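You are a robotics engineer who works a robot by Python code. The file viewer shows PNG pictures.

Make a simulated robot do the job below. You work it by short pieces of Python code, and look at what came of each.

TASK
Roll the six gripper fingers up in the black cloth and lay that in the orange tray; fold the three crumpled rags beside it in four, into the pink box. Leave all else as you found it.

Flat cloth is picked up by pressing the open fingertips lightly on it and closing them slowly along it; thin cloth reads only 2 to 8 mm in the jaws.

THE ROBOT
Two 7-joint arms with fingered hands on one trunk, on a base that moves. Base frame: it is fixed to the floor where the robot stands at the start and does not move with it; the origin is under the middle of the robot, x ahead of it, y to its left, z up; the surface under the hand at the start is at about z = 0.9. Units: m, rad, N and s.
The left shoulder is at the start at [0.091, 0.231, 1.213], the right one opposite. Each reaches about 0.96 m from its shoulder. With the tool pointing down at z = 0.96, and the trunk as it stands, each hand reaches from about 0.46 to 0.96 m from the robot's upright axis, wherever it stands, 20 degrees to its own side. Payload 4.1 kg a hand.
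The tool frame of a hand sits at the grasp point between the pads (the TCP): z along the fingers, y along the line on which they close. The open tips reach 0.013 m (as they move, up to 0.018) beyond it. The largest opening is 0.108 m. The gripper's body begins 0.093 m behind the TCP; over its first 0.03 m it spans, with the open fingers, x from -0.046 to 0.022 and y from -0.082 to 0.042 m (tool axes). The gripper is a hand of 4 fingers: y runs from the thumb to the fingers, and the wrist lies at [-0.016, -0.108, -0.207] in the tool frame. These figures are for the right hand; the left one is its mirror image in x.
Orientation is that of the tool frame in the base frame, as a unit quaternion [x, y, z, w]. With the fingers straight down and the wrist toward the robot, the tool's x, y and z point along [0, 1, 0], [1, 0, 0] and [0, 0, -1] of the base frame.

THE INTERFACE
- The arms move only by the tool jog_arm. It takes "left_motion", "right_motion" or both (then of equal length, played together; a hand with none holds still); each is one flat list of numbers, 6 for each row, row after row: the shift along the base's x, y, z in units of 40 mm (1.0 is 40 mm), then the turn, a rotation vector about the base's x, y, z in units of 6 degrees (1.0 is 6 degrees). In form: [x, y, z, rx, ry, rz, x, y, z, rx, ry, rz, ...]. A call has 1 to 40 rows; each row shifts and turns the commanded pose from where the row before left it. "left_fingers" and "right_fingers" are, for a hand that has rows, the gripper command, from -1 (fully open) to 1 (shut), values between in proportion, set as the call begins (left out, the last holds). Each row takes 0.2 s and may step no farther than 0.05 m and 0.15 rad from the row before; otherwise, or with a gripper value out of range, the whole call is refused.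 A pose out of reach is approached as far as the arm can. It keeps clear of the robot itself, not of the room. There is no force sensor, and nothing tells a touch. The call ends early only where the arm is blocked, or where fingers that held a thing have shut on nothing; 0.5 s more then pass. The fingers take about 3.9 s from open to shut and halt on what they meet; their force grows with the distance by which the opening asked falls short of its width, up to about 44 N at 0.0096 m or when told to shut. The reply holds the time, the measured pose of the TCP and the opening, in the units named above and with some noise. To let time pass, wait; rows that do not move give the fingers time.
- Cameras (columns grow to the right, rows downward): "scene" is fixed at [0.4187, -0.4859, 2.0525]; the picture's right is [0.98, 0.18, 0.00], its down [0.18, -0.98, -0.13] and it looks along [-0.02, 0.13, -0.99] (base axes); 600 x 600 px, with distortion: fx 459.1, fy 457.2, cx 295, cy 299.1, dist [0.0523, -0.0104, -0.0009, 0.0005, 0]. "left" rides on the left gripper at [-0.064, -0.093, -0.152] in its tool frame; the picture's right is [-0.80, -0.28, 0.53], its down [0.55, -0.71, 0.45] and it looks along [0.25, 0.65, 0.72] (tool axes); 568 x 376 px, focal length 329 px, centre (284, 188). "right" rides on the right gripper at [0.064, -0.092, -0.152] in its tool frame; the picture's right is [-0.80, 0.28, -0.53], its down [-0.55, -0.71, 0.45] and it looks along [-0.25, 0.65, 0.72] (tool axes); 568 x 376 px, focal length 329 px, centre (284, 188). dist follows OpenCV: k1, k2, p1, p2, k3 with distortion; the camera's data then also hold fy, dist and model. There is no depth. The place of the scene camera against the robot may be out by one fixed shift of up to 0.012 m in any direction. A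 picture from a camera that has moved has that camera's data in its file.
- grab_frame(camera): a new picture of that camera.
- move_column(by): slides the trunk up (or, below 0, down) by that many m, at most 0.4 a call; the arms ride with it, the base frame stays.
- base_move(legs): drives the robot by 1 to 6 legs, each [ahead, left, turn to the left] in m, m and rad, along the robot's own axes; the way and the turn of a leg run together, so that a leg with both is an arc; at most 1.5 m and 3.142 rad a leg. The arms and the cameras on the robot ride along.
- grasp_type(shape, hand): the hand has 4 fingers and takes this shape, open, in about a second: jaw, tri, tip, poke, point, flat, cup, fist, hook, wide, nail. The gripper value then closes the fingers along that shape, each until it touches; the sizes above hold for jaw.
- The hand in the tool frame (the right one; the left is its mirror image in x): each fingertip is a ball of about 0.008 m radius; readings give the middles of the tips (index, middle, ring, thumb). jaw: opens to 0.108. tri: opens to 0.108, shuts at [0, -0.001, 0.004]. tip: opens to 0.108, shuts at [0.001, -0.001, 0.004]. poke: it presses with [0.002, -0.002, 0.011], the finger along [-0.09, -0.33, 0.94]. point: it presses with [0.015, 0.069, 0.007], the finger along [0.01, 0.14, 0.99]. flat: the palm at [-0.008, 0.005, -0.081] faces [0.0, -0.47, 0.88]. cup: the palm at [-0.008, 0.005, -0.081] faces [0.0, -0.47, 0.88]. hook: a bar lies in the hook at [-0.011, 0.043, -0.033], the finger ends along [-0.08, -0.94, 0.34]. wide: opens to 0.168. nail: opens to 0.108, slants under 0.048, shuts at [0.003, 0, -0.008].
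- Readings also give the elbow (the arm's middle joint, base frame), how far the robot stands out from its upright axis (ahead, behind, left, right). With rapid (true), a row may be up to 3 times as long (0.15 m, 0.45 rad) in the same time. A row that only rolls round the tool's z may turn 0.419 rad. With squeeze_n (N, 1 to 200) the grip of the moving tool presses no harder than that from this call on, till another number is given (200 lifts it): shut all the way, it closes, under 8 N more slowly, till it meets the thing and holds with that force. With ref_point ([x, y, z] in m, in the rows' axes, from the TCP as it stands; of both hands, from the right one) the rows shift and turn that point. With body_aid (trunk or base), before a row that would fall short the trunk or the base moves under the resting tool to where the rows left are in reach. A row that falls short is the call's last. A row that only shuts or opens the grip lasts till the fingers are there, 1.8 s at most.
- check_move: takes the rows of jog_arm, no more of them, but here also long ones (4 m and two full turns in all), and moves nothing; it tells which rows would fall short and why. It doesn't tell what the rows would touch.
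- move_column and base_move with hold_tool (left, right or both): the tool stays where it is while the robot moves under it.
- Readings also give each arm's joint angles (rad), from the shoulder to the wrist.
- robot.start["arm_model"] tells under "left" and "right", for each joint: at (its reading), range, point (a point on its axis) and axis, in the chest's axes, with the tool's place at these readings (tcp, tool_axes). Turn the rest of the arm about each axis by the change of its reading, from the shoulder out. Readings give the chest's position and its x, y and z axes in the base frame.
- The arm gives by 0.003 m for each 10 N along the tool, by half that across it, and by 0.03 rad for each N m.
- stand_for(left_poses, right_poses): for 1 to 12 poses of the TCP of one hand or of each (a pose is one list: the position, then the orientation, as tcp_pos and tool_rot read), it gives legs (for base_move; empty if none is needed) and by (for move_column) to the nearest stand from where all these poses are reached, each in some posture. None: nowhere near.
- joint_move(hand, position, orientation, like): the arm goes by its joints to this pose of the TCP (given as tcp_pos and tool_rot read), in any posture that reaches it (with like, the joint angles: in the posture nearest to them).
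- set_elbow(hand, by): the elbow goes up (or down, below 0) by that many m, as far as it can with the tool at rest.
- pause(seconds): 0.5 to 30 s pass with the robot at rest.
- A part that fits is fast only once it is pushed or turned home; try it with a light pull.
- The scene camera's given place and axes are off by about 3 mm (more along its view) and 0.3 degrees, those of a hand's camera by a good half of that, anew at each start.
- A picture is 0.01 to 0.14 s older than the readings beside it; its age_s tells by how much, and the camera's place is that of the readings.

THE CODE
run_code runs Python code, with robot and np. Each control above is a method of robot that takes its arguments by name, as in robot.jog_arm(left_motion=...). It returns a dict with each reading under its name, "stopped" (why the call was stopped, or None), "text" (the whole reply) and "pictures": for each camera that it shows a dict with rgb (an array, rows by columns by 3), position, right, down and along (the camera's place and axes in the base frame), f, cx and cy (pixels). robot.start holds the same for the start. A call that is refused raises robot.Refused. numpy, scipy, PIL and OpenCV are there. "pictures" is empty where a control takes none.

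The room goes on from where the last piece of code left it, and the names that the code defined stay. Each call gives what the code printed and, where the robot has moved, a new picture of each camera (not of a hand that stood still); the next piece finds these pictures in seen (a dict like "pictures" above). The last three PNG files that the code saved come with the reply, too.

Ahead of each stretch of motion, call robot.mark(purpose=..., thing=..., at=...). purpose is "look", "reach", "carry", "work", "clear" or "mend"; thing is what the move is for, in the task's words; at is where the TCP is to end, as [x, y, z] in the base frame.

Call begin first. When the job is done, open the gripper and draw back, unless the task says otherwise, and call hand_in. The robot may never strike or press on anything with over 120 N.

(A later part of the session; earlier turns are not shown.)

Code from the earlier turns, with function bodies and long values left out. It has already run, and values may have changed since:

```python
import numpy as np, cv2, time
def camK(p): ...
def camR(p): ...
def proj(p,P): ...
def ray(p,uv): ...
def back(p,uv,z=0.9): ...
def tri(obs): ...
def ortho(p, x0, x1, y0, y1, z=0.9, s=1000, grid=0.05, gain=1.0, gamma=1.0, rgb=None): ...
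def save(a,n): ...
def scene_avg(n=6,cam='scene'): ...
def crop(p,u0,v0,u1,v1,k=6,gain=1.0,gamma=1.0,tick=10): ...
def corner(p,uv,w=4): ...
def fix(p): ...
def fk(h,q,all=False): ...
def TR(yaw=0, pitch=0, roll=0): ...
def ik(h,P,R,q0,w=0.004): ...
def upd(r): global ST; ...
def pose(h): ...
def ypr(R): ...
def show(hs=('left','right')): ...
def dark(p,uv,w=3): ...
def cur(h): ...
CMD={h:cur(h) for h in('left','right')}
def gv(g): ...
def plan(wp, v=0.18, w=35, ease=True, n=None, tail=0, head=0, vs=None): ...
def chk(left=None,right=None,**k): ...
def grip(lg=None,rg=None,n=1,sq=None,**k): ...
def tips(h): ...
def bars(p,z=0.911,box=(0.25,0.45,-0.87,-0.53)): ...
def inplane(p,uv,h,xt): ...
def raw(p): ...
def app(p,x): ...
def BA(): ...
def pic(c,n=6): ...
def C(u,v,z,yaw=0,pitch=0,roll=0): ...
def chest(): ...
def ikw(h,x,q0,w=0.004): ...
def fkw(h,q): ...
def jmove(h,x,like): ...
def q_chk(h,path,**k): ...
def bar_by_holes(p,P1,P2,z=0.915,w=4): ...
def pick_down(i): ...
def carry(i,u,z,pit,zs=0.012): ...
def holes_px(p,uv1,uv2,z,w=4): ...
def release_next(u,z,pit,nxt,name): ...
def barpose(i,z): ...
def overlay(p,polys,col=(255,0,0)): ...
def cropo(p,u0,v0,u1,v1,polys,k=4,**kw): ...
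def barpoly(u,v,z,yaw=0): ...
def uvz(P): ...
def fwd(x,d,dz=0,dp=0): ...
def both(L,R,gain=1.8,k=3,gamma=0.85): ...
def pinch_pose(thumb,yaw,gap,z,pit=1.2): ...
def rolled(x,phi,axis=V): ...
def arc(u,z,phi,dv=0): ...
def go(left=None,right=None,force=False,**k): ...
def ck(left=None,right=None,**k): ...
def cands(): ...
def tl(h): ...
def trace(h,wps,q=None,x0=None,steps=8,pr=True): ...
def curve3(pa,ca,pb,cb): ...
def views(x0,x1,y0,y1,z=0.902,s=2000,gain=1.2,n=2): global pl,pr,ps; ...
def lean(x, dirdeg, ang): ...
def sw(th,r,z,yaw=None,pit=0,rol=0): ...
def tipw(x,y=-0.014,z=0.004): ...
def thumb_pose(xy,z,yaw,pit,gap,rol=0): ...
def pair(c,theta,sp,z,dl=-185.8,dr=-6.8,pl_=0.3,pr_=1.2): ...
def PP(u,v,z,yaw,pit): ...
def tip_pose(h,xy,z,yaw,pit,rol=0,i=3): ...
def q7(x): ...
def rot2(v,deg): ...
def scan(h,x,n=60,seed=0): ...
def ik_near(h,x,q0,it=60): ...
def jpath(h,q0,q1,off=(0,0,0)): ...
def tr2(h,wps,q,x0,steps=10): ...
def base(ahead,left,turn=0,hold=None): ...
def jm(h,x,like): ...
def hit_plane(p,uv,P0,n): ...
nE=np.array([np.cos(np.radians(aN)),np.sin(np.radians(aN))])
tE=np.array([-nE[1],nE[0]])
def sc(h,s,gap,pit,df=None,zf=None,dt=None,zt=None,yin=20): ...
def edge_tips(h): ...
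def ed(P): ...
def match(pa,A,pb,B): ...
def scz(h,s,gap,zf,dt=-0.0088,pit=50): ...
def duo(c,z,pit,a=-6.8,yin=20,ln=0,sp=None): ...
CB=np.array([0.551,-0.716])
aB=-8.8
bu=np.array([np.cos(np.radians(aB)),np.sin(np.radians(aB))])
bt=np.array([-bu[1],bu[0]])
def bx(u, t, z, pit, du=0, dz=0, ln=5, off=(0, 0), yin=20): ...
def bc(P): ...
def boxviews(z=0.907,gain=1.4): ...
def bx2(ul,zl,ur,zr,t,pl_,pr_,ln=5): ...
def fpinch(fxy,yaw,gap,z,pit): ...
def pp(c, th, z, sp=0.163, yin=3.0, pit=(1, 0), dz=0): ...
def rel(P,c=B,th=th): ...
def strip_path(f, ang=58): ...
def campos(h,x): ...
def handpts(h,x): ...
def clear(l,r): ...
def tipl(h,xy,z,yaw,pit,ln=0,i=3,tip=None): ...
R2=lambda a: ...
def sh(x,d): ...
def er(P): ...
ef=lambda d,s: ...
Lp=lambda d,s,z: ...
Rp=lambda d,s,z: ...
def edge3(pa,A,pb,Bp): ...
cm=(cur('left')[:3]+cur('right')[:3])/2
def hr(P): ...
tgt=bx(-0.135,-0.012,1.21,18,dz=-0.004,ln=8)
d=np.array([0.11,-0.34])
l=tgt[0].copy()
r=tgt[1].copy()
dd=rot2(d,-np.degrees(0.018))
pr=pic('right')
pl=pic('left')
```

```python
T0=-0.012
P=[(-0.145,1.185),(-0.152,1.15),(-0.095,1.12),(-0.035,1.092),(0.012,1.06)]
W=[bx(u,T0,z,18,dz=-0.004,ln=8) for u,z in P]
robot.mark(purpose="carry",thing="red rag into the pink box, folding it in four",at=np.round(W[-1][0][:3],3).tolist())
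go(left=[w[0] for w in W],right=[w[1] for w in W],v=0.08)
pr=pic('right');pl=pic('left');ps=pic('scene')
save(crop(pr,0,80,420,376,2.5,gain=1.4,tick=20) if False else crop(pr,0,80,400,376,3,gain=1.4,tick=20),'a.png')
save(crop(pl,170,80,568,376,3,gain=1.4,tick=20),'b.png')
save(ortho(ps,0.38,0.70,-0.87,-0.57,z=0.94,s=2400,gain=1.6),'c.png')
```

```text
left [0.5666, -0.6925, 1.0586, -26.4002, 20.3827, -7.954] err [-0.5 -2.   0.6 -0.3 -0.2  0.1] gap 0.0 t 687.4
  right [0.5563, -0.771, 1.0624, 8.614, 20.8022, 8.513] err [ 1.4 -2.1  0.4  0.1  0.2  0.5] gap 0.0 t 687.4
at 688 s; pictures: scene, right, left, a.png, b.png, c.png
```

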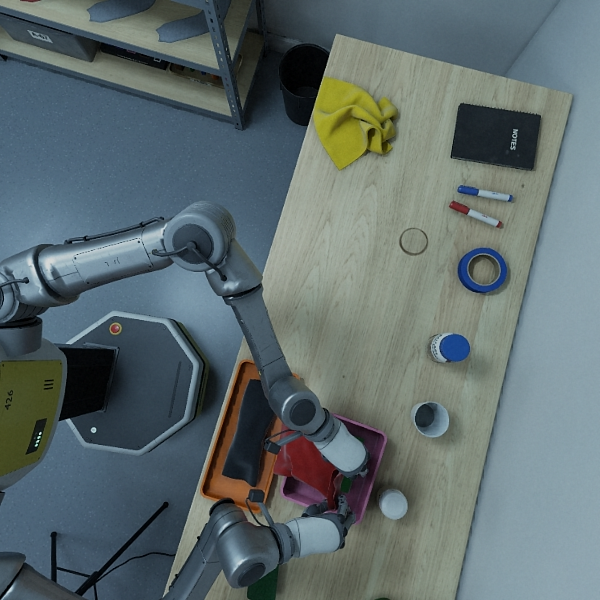

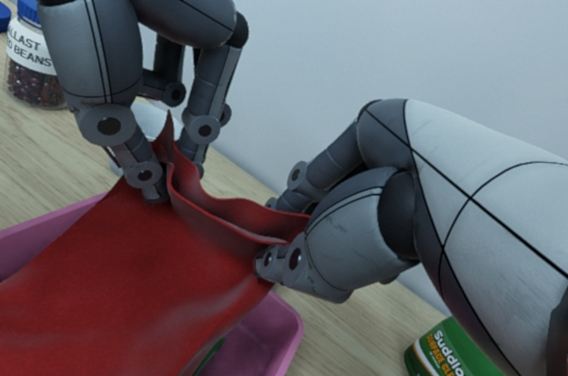

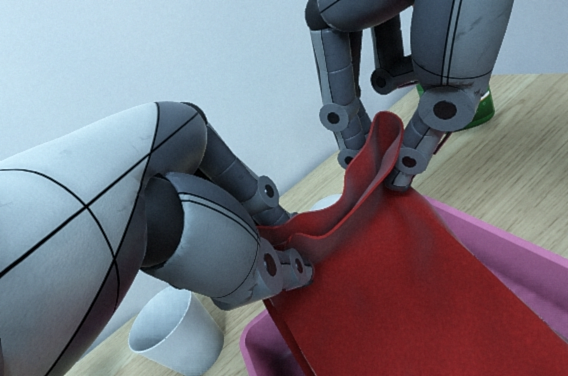

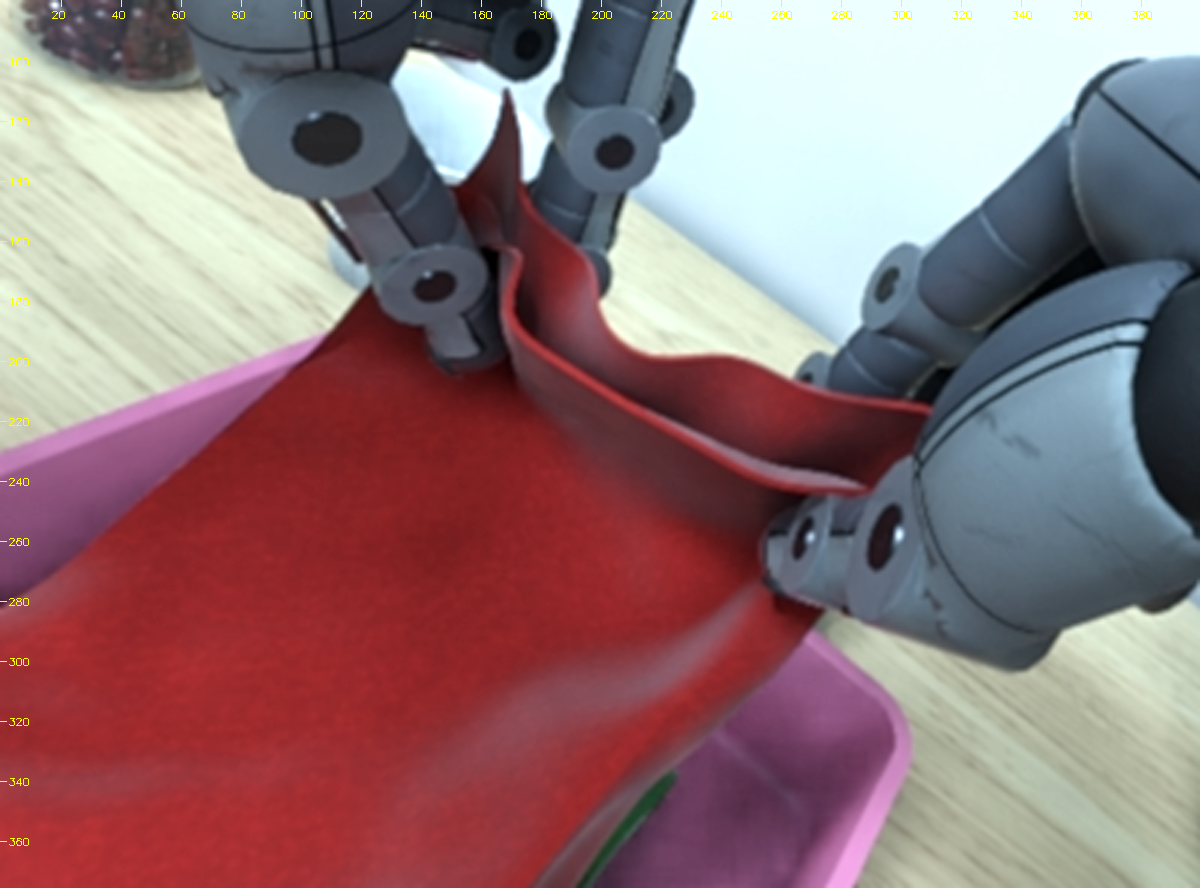

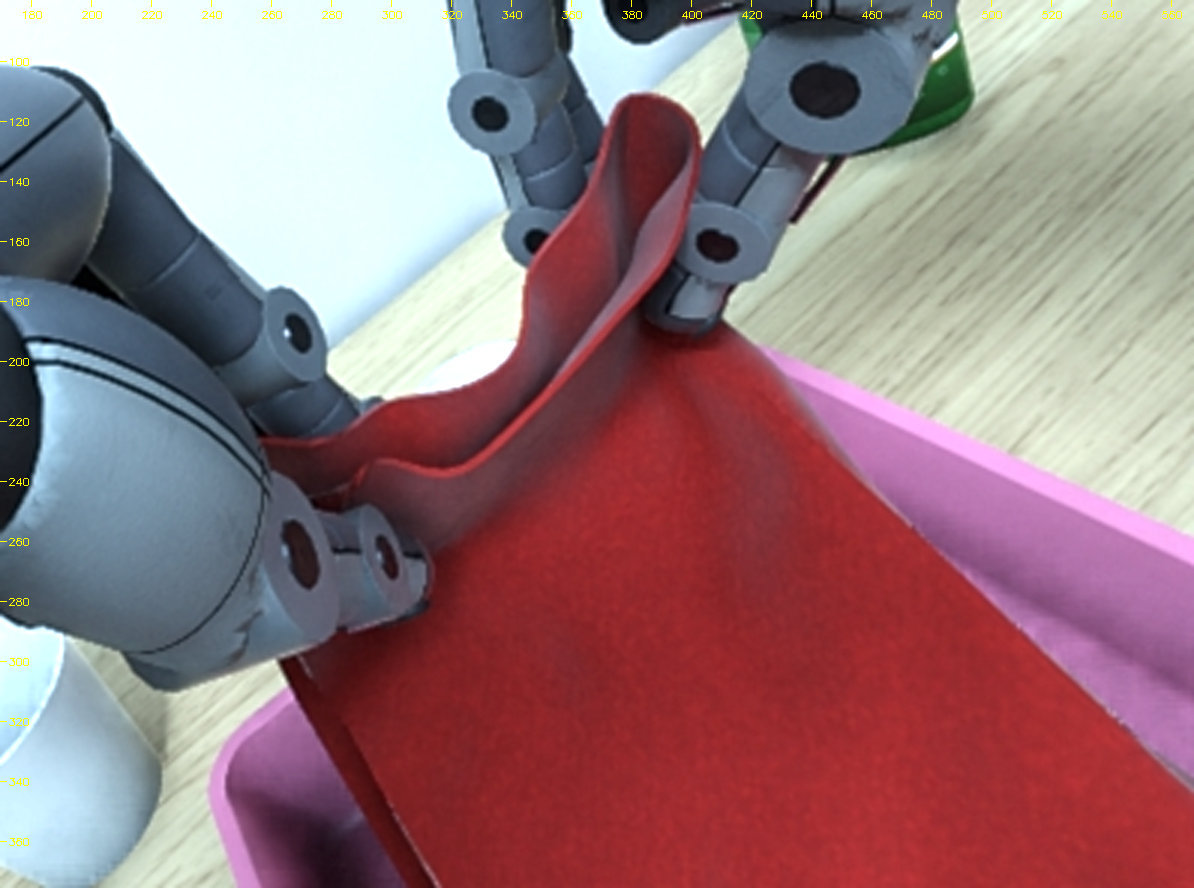

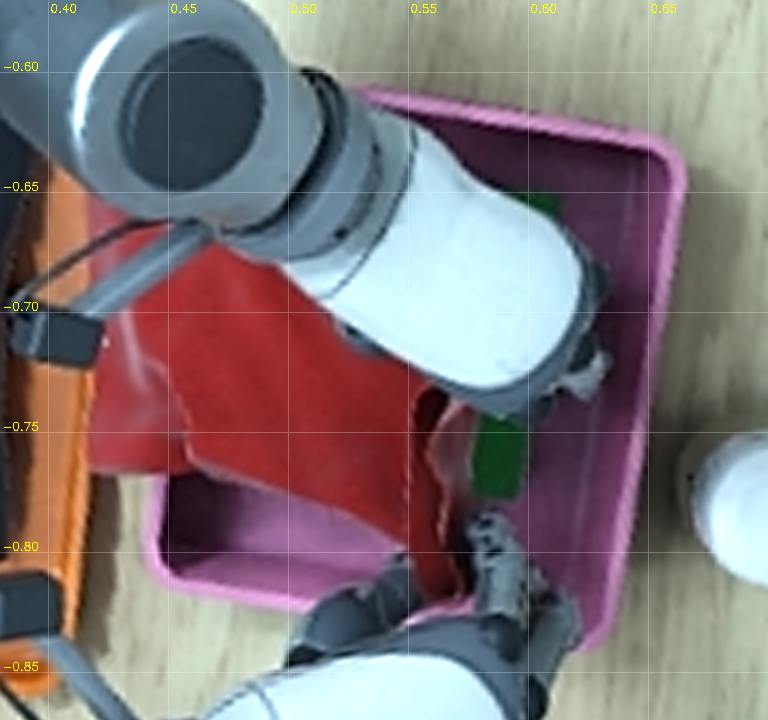

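```python
W=[bx(u,T0,z,18,dz=-0.003,ln=8) for u,z in [(0.04,1.045),(0.06,1.028)]]
go(left=[w[0] for w in W],right=[w[1] for w in W],v=0.05)
def look_box():
    global pr,pl,ps
    pr=pic('right',3);pl=pic('left',3);ps=pic('scene',4)
    save(crop(pr,0,80,400,376,3,gain=1.4,tick=20),'a.png')
    save(crop(pl,170,80,568,376,3,gain=1.4,tick=20),'b.png')
    save(ortho(ps,0.38,0.70,-0.87,-0.57,z=0.93,s=2400,gain=1.6),'c.png')
look_box()
```

```text
left [0.6141, -0.6995, 1.0271, -26.3817, 20.4776, -8.0186] err [-0.4 -1.7  0.6 -0.2 -0.1  0. ] gap 0.0 t 690.2
  right [0.6042, -0.7781, 1.0306, 8.5239, 20.7824, 8.5239] err [ 1.8 -1.8  1.1 -0.   0.2  0.5] gap 0.0 t 690.2
at 690 s; pictures: scene, right, left, a.png, b.png, c.png
```

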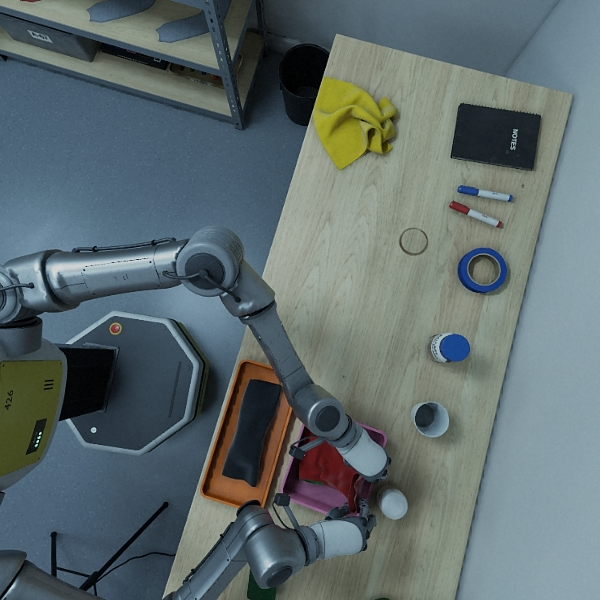

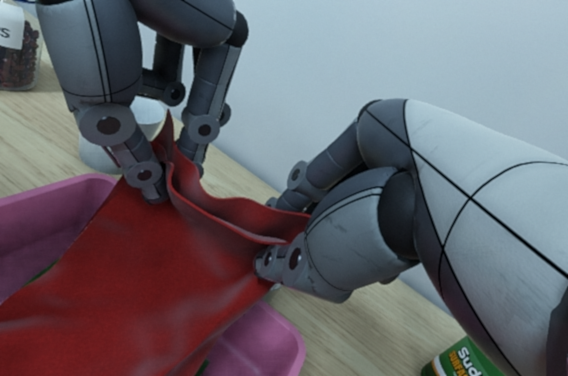

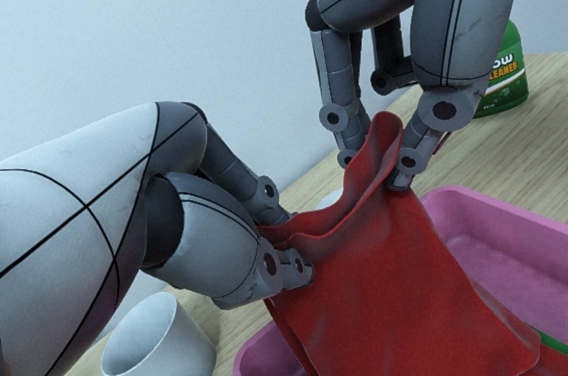

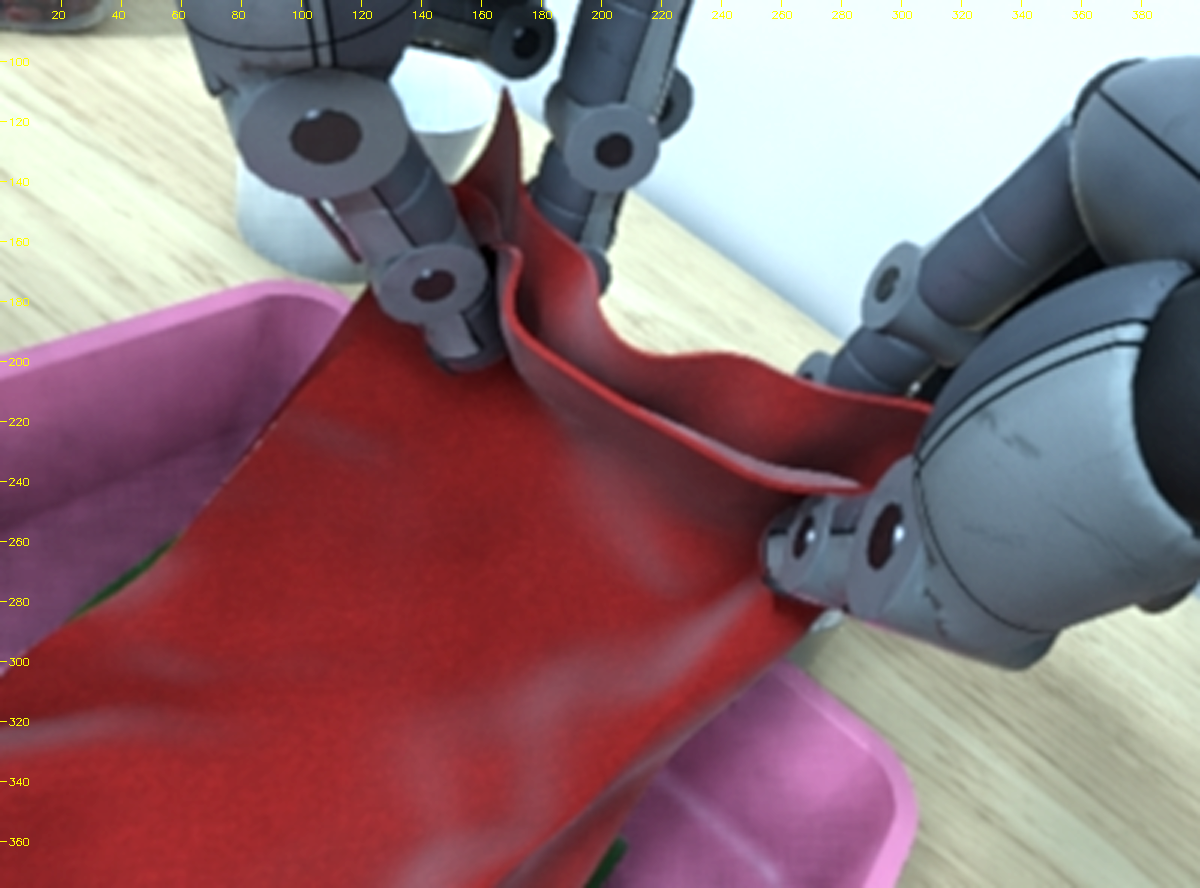

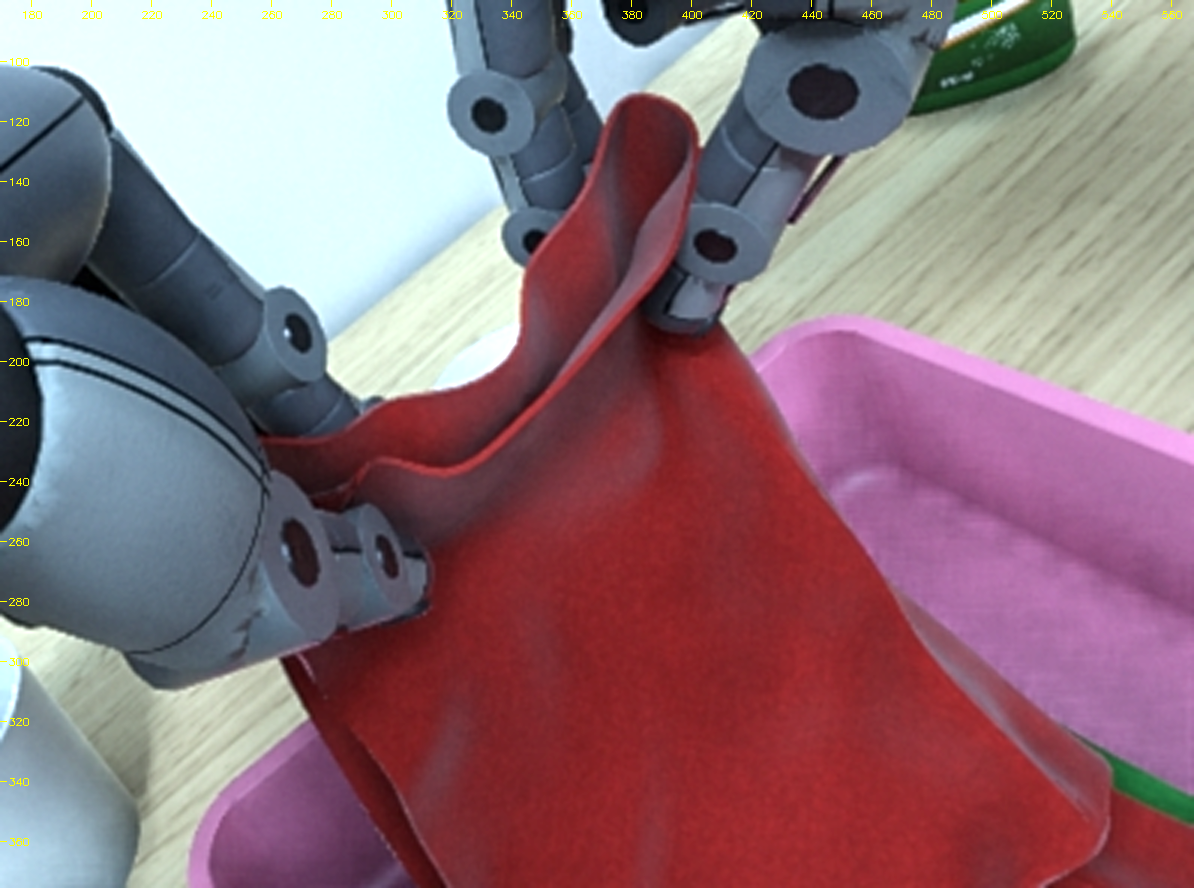

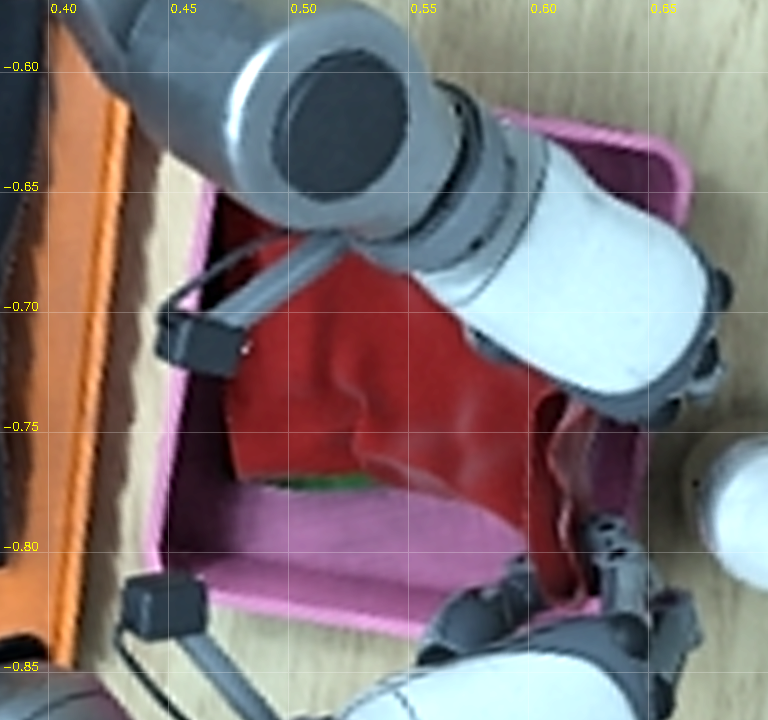

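```python
W=[bx(0.085,T0,1.048,18,dz=0.002,du=0.008,ln=8)]
go(left=[w[0] for w in W],right=[w[1] for w in W],v=0.05)
look_box()
```

```text
left [0.6427, -0.7034, 1.0498, -26.3677, 20.4171, -8.1198] err [-0.5 -1.   0.8 -0.2 -0.1 -0.1] gap 0.0 t 691.7
  right [0.6251, -0.7809, 1.0476, 8.5239, 20.7824, 8.5239] err [ 1.9 -1.6  0.6 -0.   0.2  0.5] gap 0.0 t 691.7
at 692 s; pictures: scene, right, left, a.png, b.png, c.png
```

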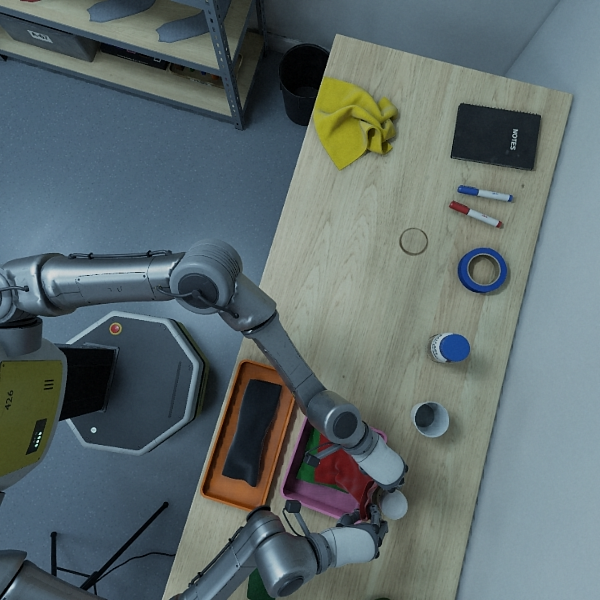

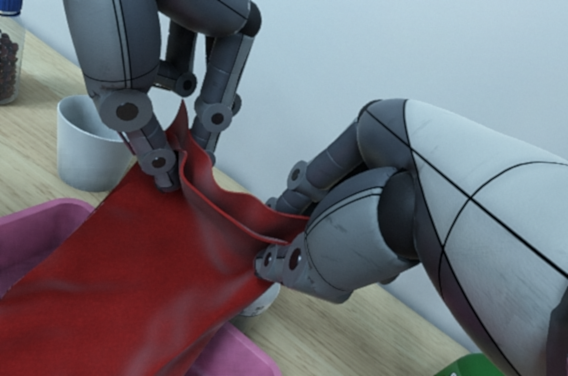

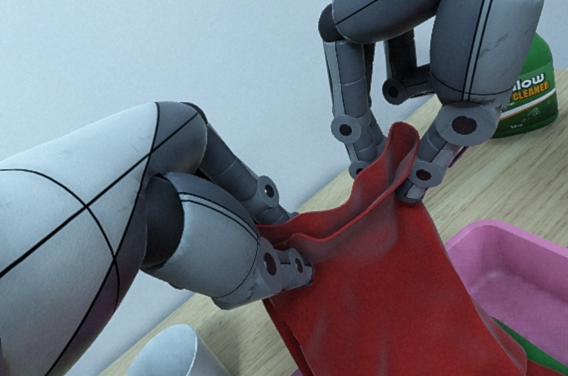

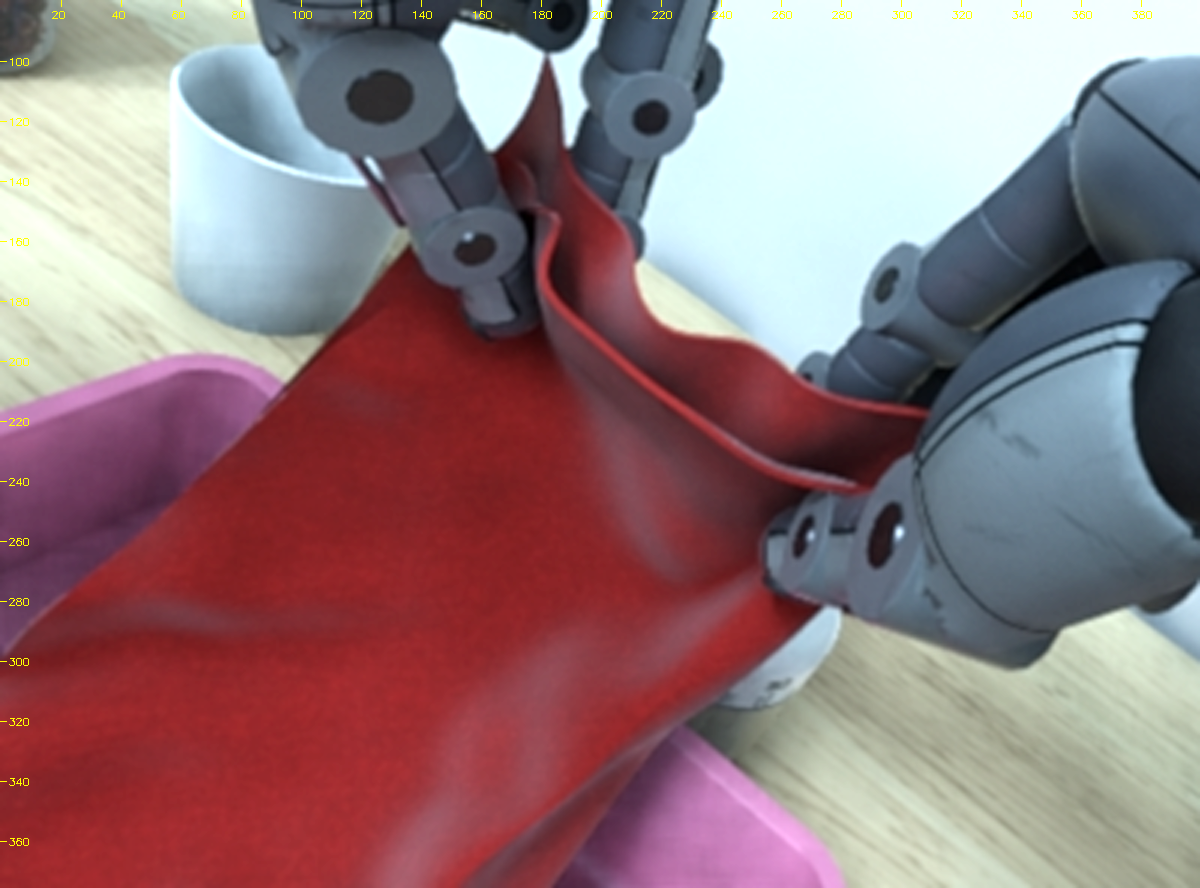

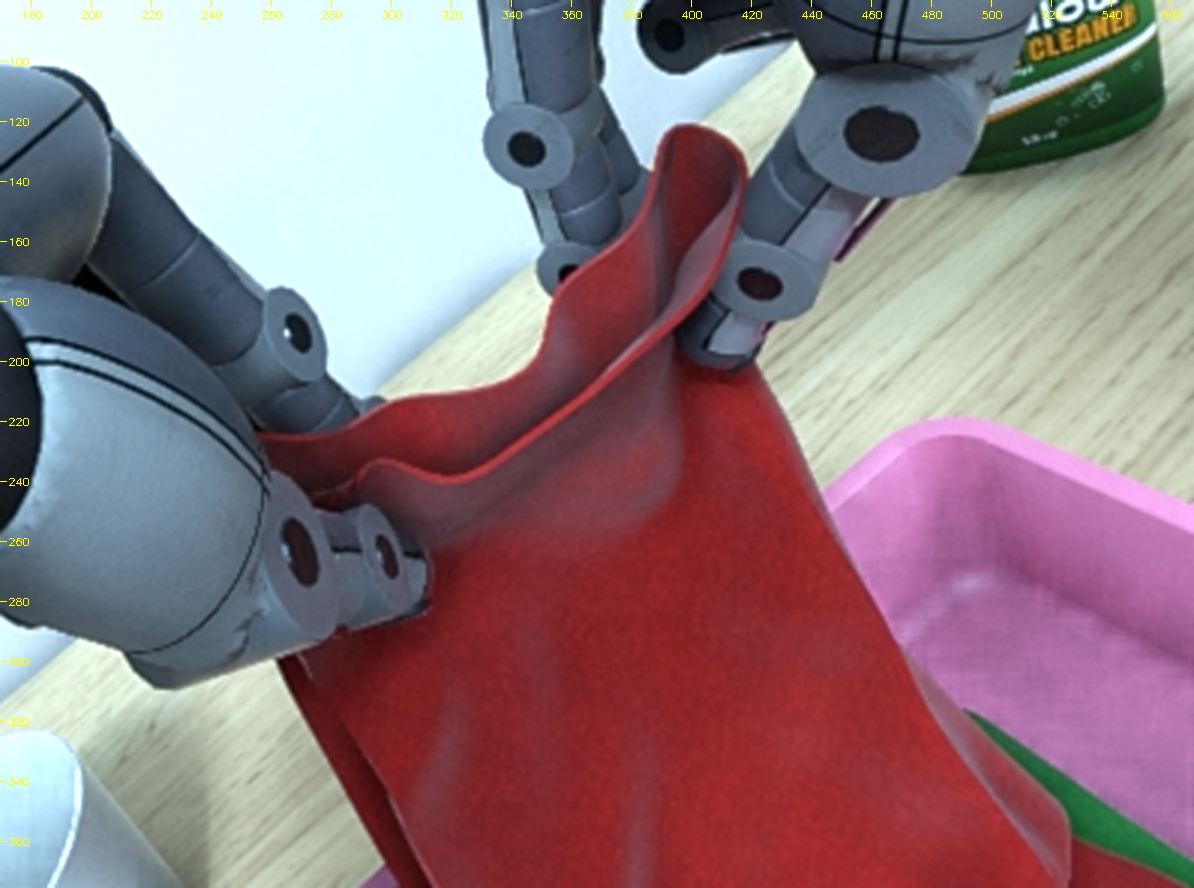

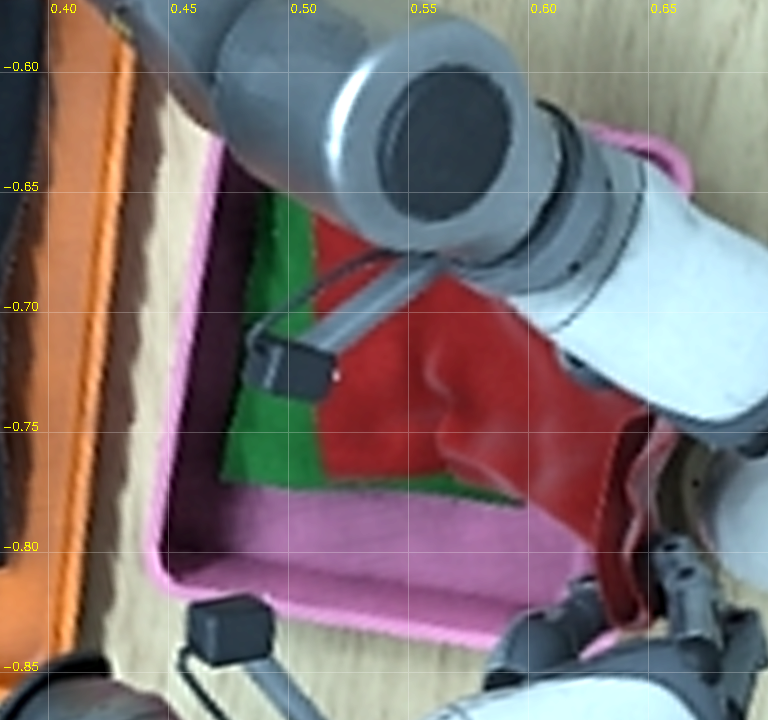

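```python
T0=-0.009
W=[bx(0.074,T0,1.016,18,du=0.002,ln=8),bx(0.045,T0,1.006,17,du=-0.004,ln=8),bx(0.008,T0,0.984,15,du=-0.01,ln=8),bx(-0.014,T0,0.96,13,du=-0.014,ln=8)]
print([clear(*w) for w in W])
robot.mark(purpose="work",thing="fold the red rag in four in the pink box",at=np.round(W[-1][0][:3],3).tolist())
go(left=[w[0] for w in W],right=[w[1] for w in W],v=0.06)
look_box()
```

```text
[(np.float64(0.047), 2, 2), (np.float64(0.047), 2, 2), (np.float64(0.045), 2, 2), (np.float64(0.044), 2, 2)]
  left [0.5341, -0.684, 0.961, -26.6108, 15.7258, -8.1229] err [-0.8 -1.   1.   0.3  0.1 -0.3] gap 0.0 t 695.2
  right [0.538, -0.7642, 0.9608, 8.8689, 15.9163, 8.2033] err [ 1.3 -1.7  0.8 -0.4  0.3  0.4] gap 0.0 t 695.2
at 695 s; pictures: scene, right, left, a.png, b.png, c.png
```

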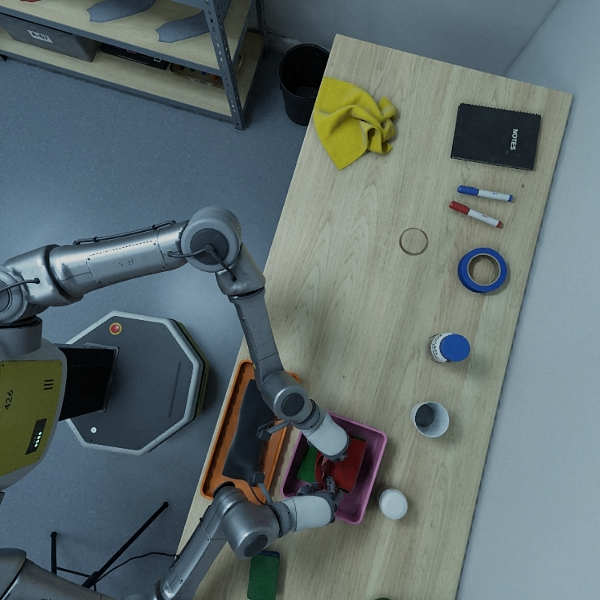

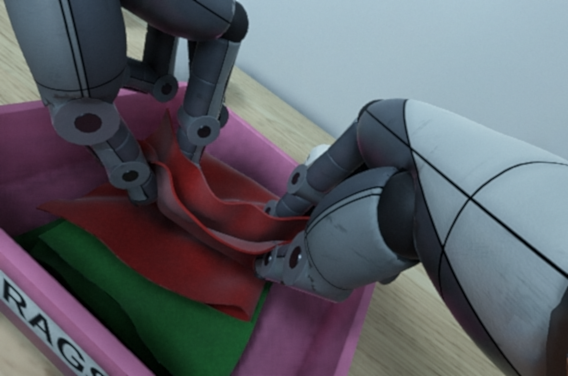

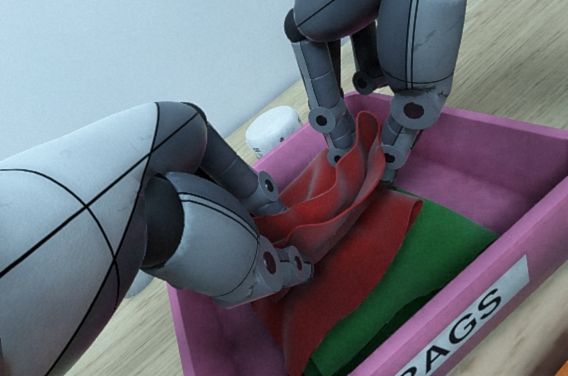

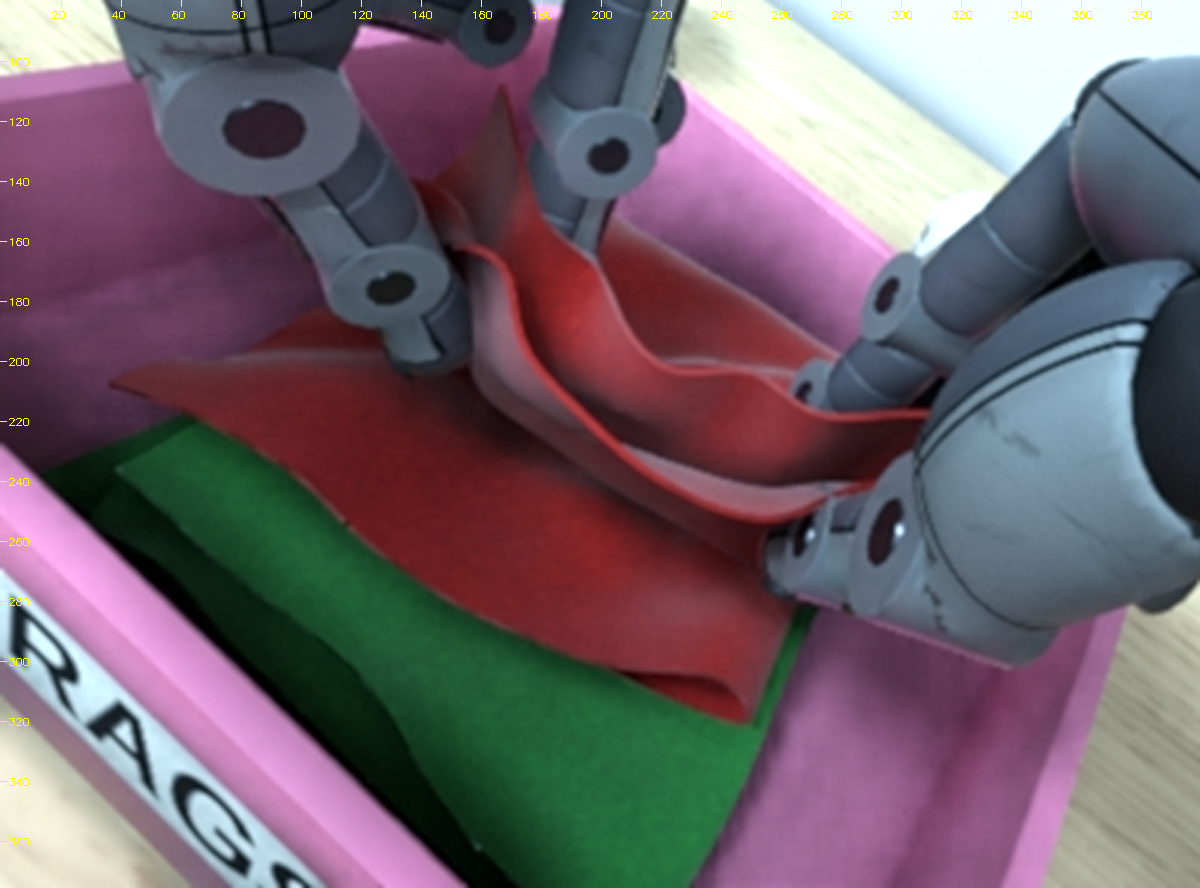

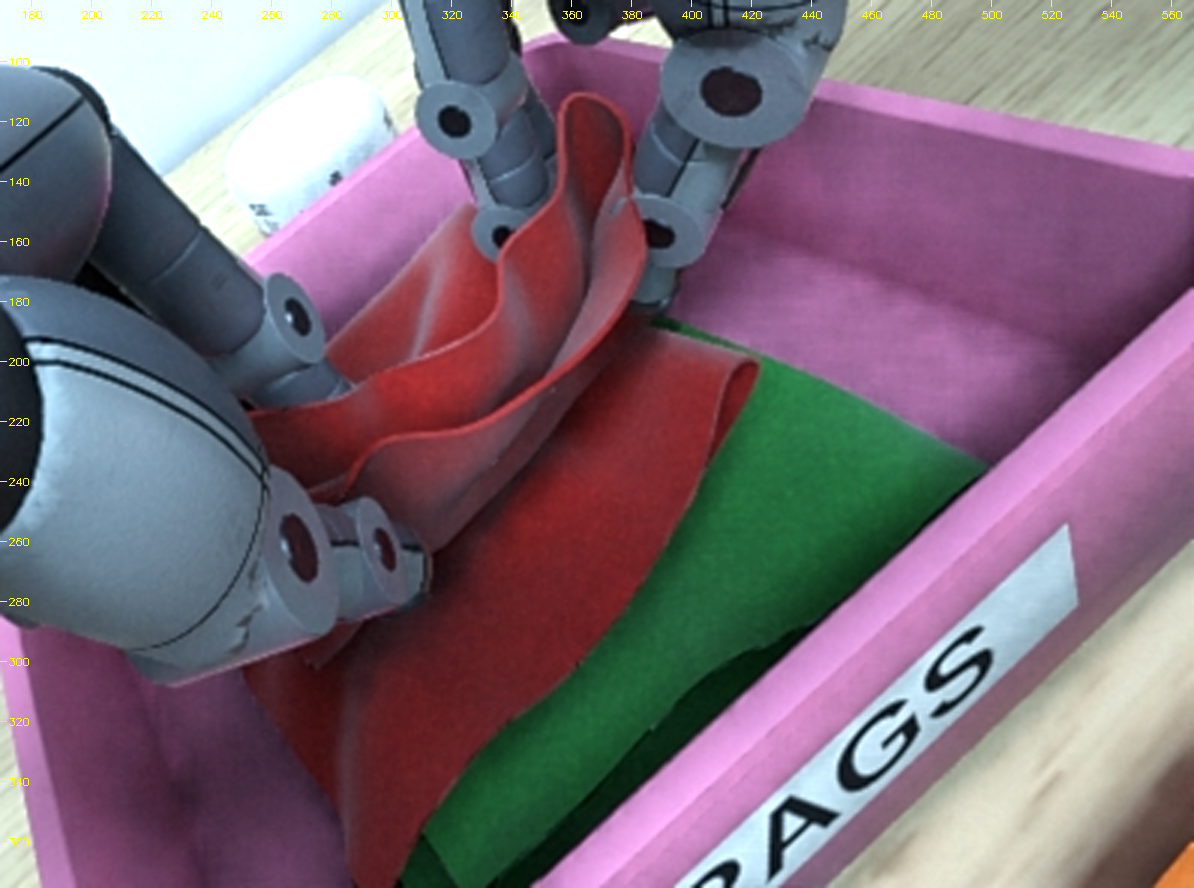

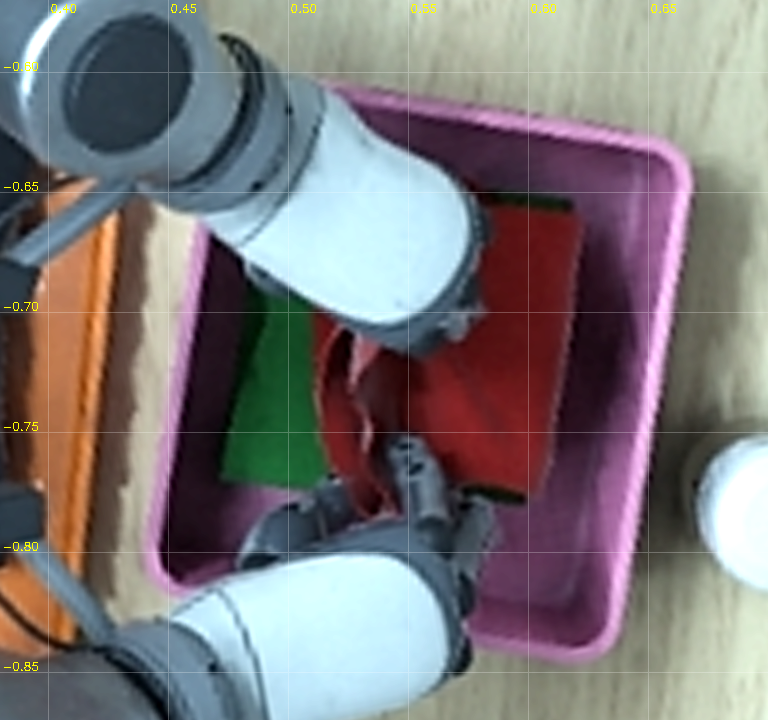

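```python
r=tri([(pr,(248,320)),(pl,(422,201))]);print(bc(r[0]),r[1])
W=[bx(-0.015,T0,0.949,20,du=-0.014,ln=8)]
go(left=[w[0] for w in W],right=[w[1] for w in W],v=0.04)
robot.mark(purpose="clear",thing="red rag",at=np.round(bx(-0.05,T0,1.05,20)[0][:3],3).tolist())
go(left=[W[0][0]],right=[W[0][1]],lg=0.022,rg=0.022,n=5,ease=False)
print(tl('left'),tl('right'))
look_box()
```

```text
[[-0.0236 -0.0603  0.9224]] [0.7834141869211996, 0.6801488030904894]
  left [0.533, -0.6831, 0.9495, -25.9651, 22.4965, -8.1593] err [-0.9 -0.2  0.5 -0.1 -0.  -0. ] gap 0.0 t 696.5
  right [0.5371, -0.7634, 0.9495, 8.0105, 22.8134, 8.4249] err [ 1.4 -1.1  0.5 -0.2  0.3  0.3] gap 0.0 t 696.5
  left [0.5332, -0.6832, 0.9496, -25.9651, 22.4965, -8.1593] err [-0.7 -0.3  0.6 -0.1 -0.  -0. ] gap 0.024 t 698.2
  right [0.5371, -0.7638, 0.9497, 8.0105, 22.8134, 8.4249] err [ 1.4 -1.5  0.7 -0.2  0.3  0.3] gap 0.0208 t 698.2
[[-0.0094, 0.0174, 0.0043], [0.0091, 0.0182, 0.0043], [0.0271, -0.0065, -0.06], [0.0013, -0.0203, 0.004]] [[0.0091, 0.0191, 0.0051], [-0.0094, 0.0192, 0.0036], [-0.0271, -0.0065, -0.0594], [-0.0014, -0.0199, 0.0034]]
at 698 s; pictures: scene, right, left, a.png, b.png, c.png
```

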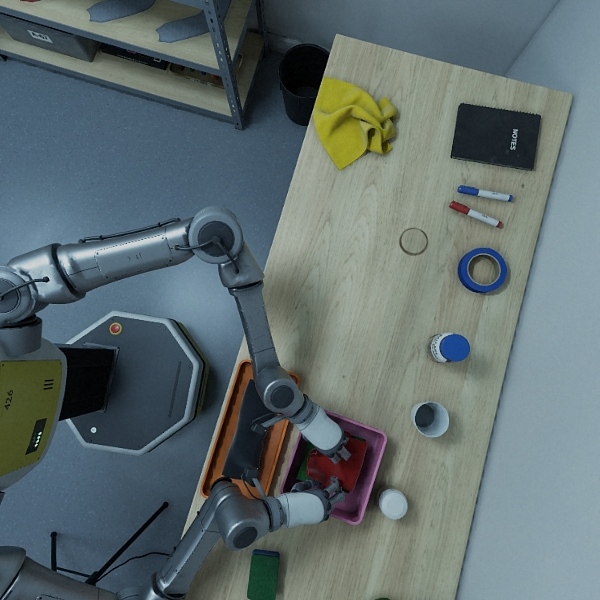

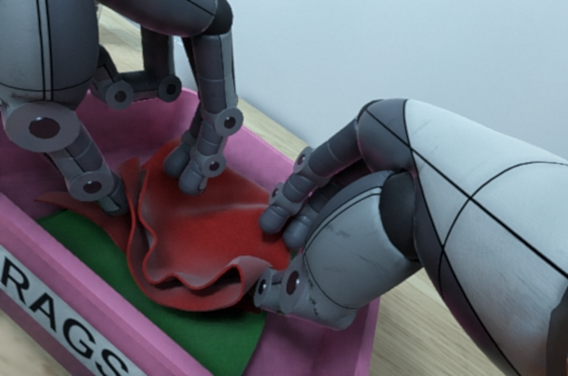

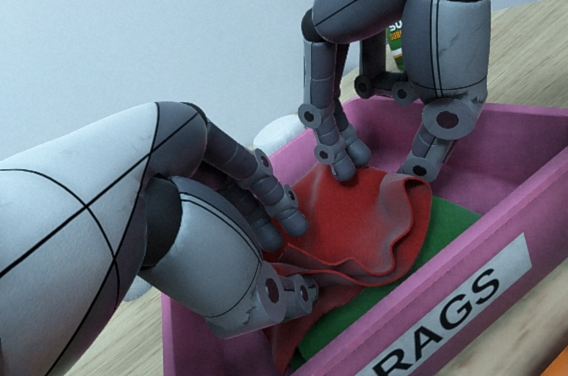

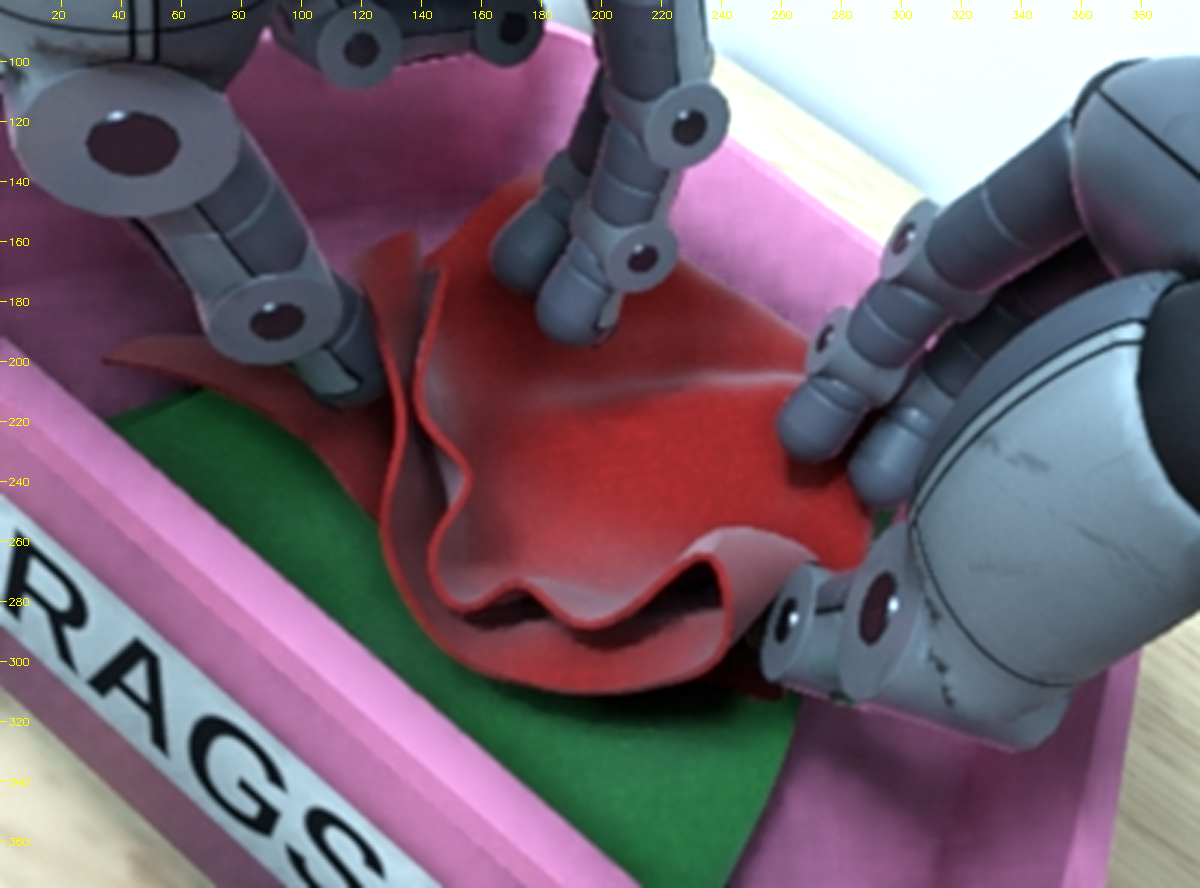

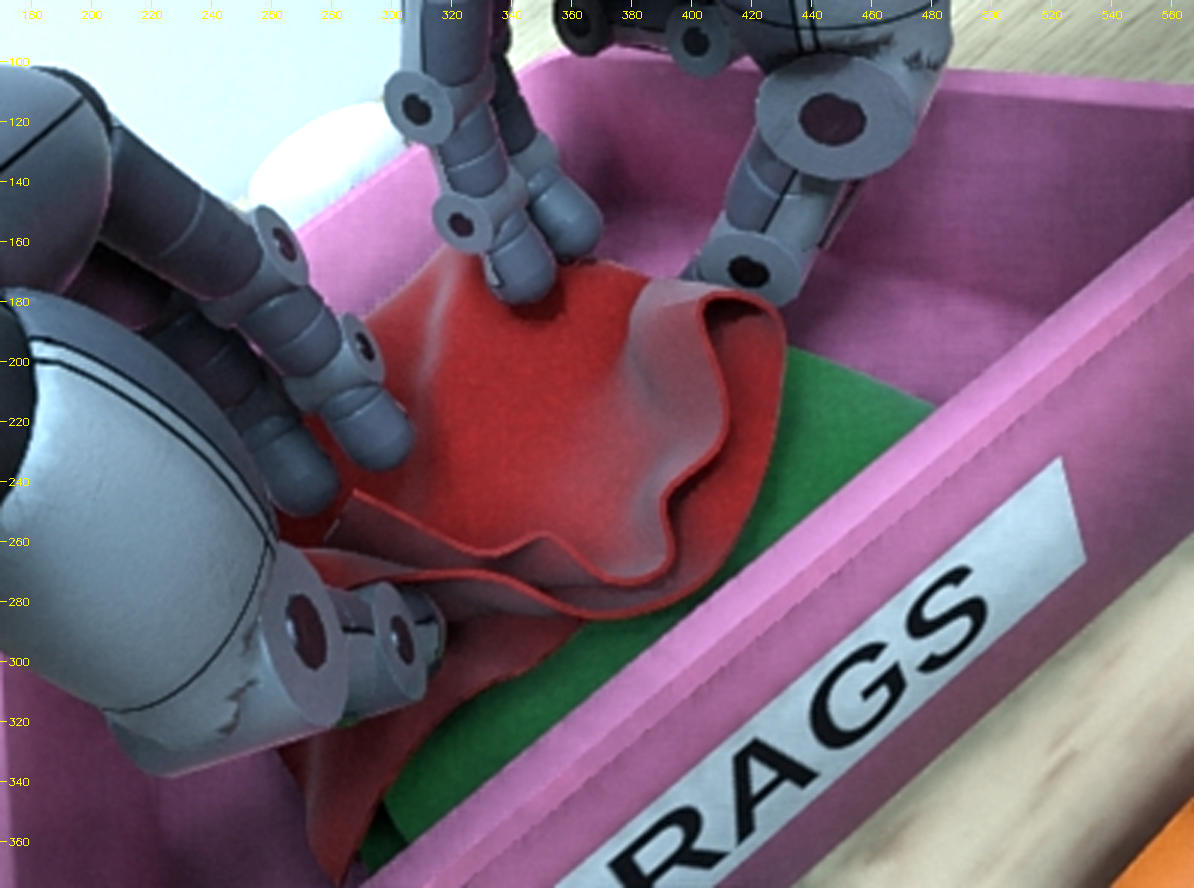

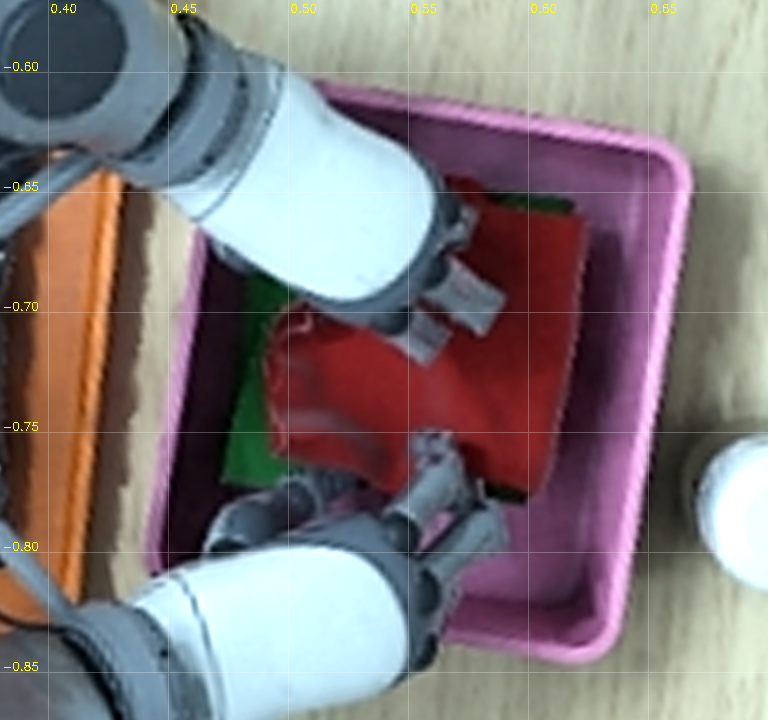

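```python
l=CMD['left'].copy();r=CMD['right'].copy()
def off(x,du,dt,dz): x=x.copy(); x[:2]+=bu*du+bt*dt; x[2]+=dz; return x
Lq=[off(l,-0.008,0.012,0.008),off(l,-0.02,0.025,0.028),off(l,-0.035,0.05,0.10)]
Rq=[off(r,-0.008,-0.012,0.006),off(r,-0.02,-0.025,0.028),off(r,-0.035,-0.05,0.10)]
go(left=Lq,right=Rq,vs=[0.03,0.05,0.1])
look_box()
```

```text
left [0.5067, -0.6294, 1.05, -25.9651, 22.4965, -8.1593] err [-0.2 -1.3  1.  -0.1 -0.  -0. ] gap 0.024 t 701.6
  right [0.4953, -0.8081, 1.0497, 8.0105, 22.8134, 8.4249] err [ 1.8 -1.7  0.7 -0.2  0.3  0.3] gap 0.0208 t 701.6
at 702 s; pictures: scene, right, left, a.png, b.png, c.png
```

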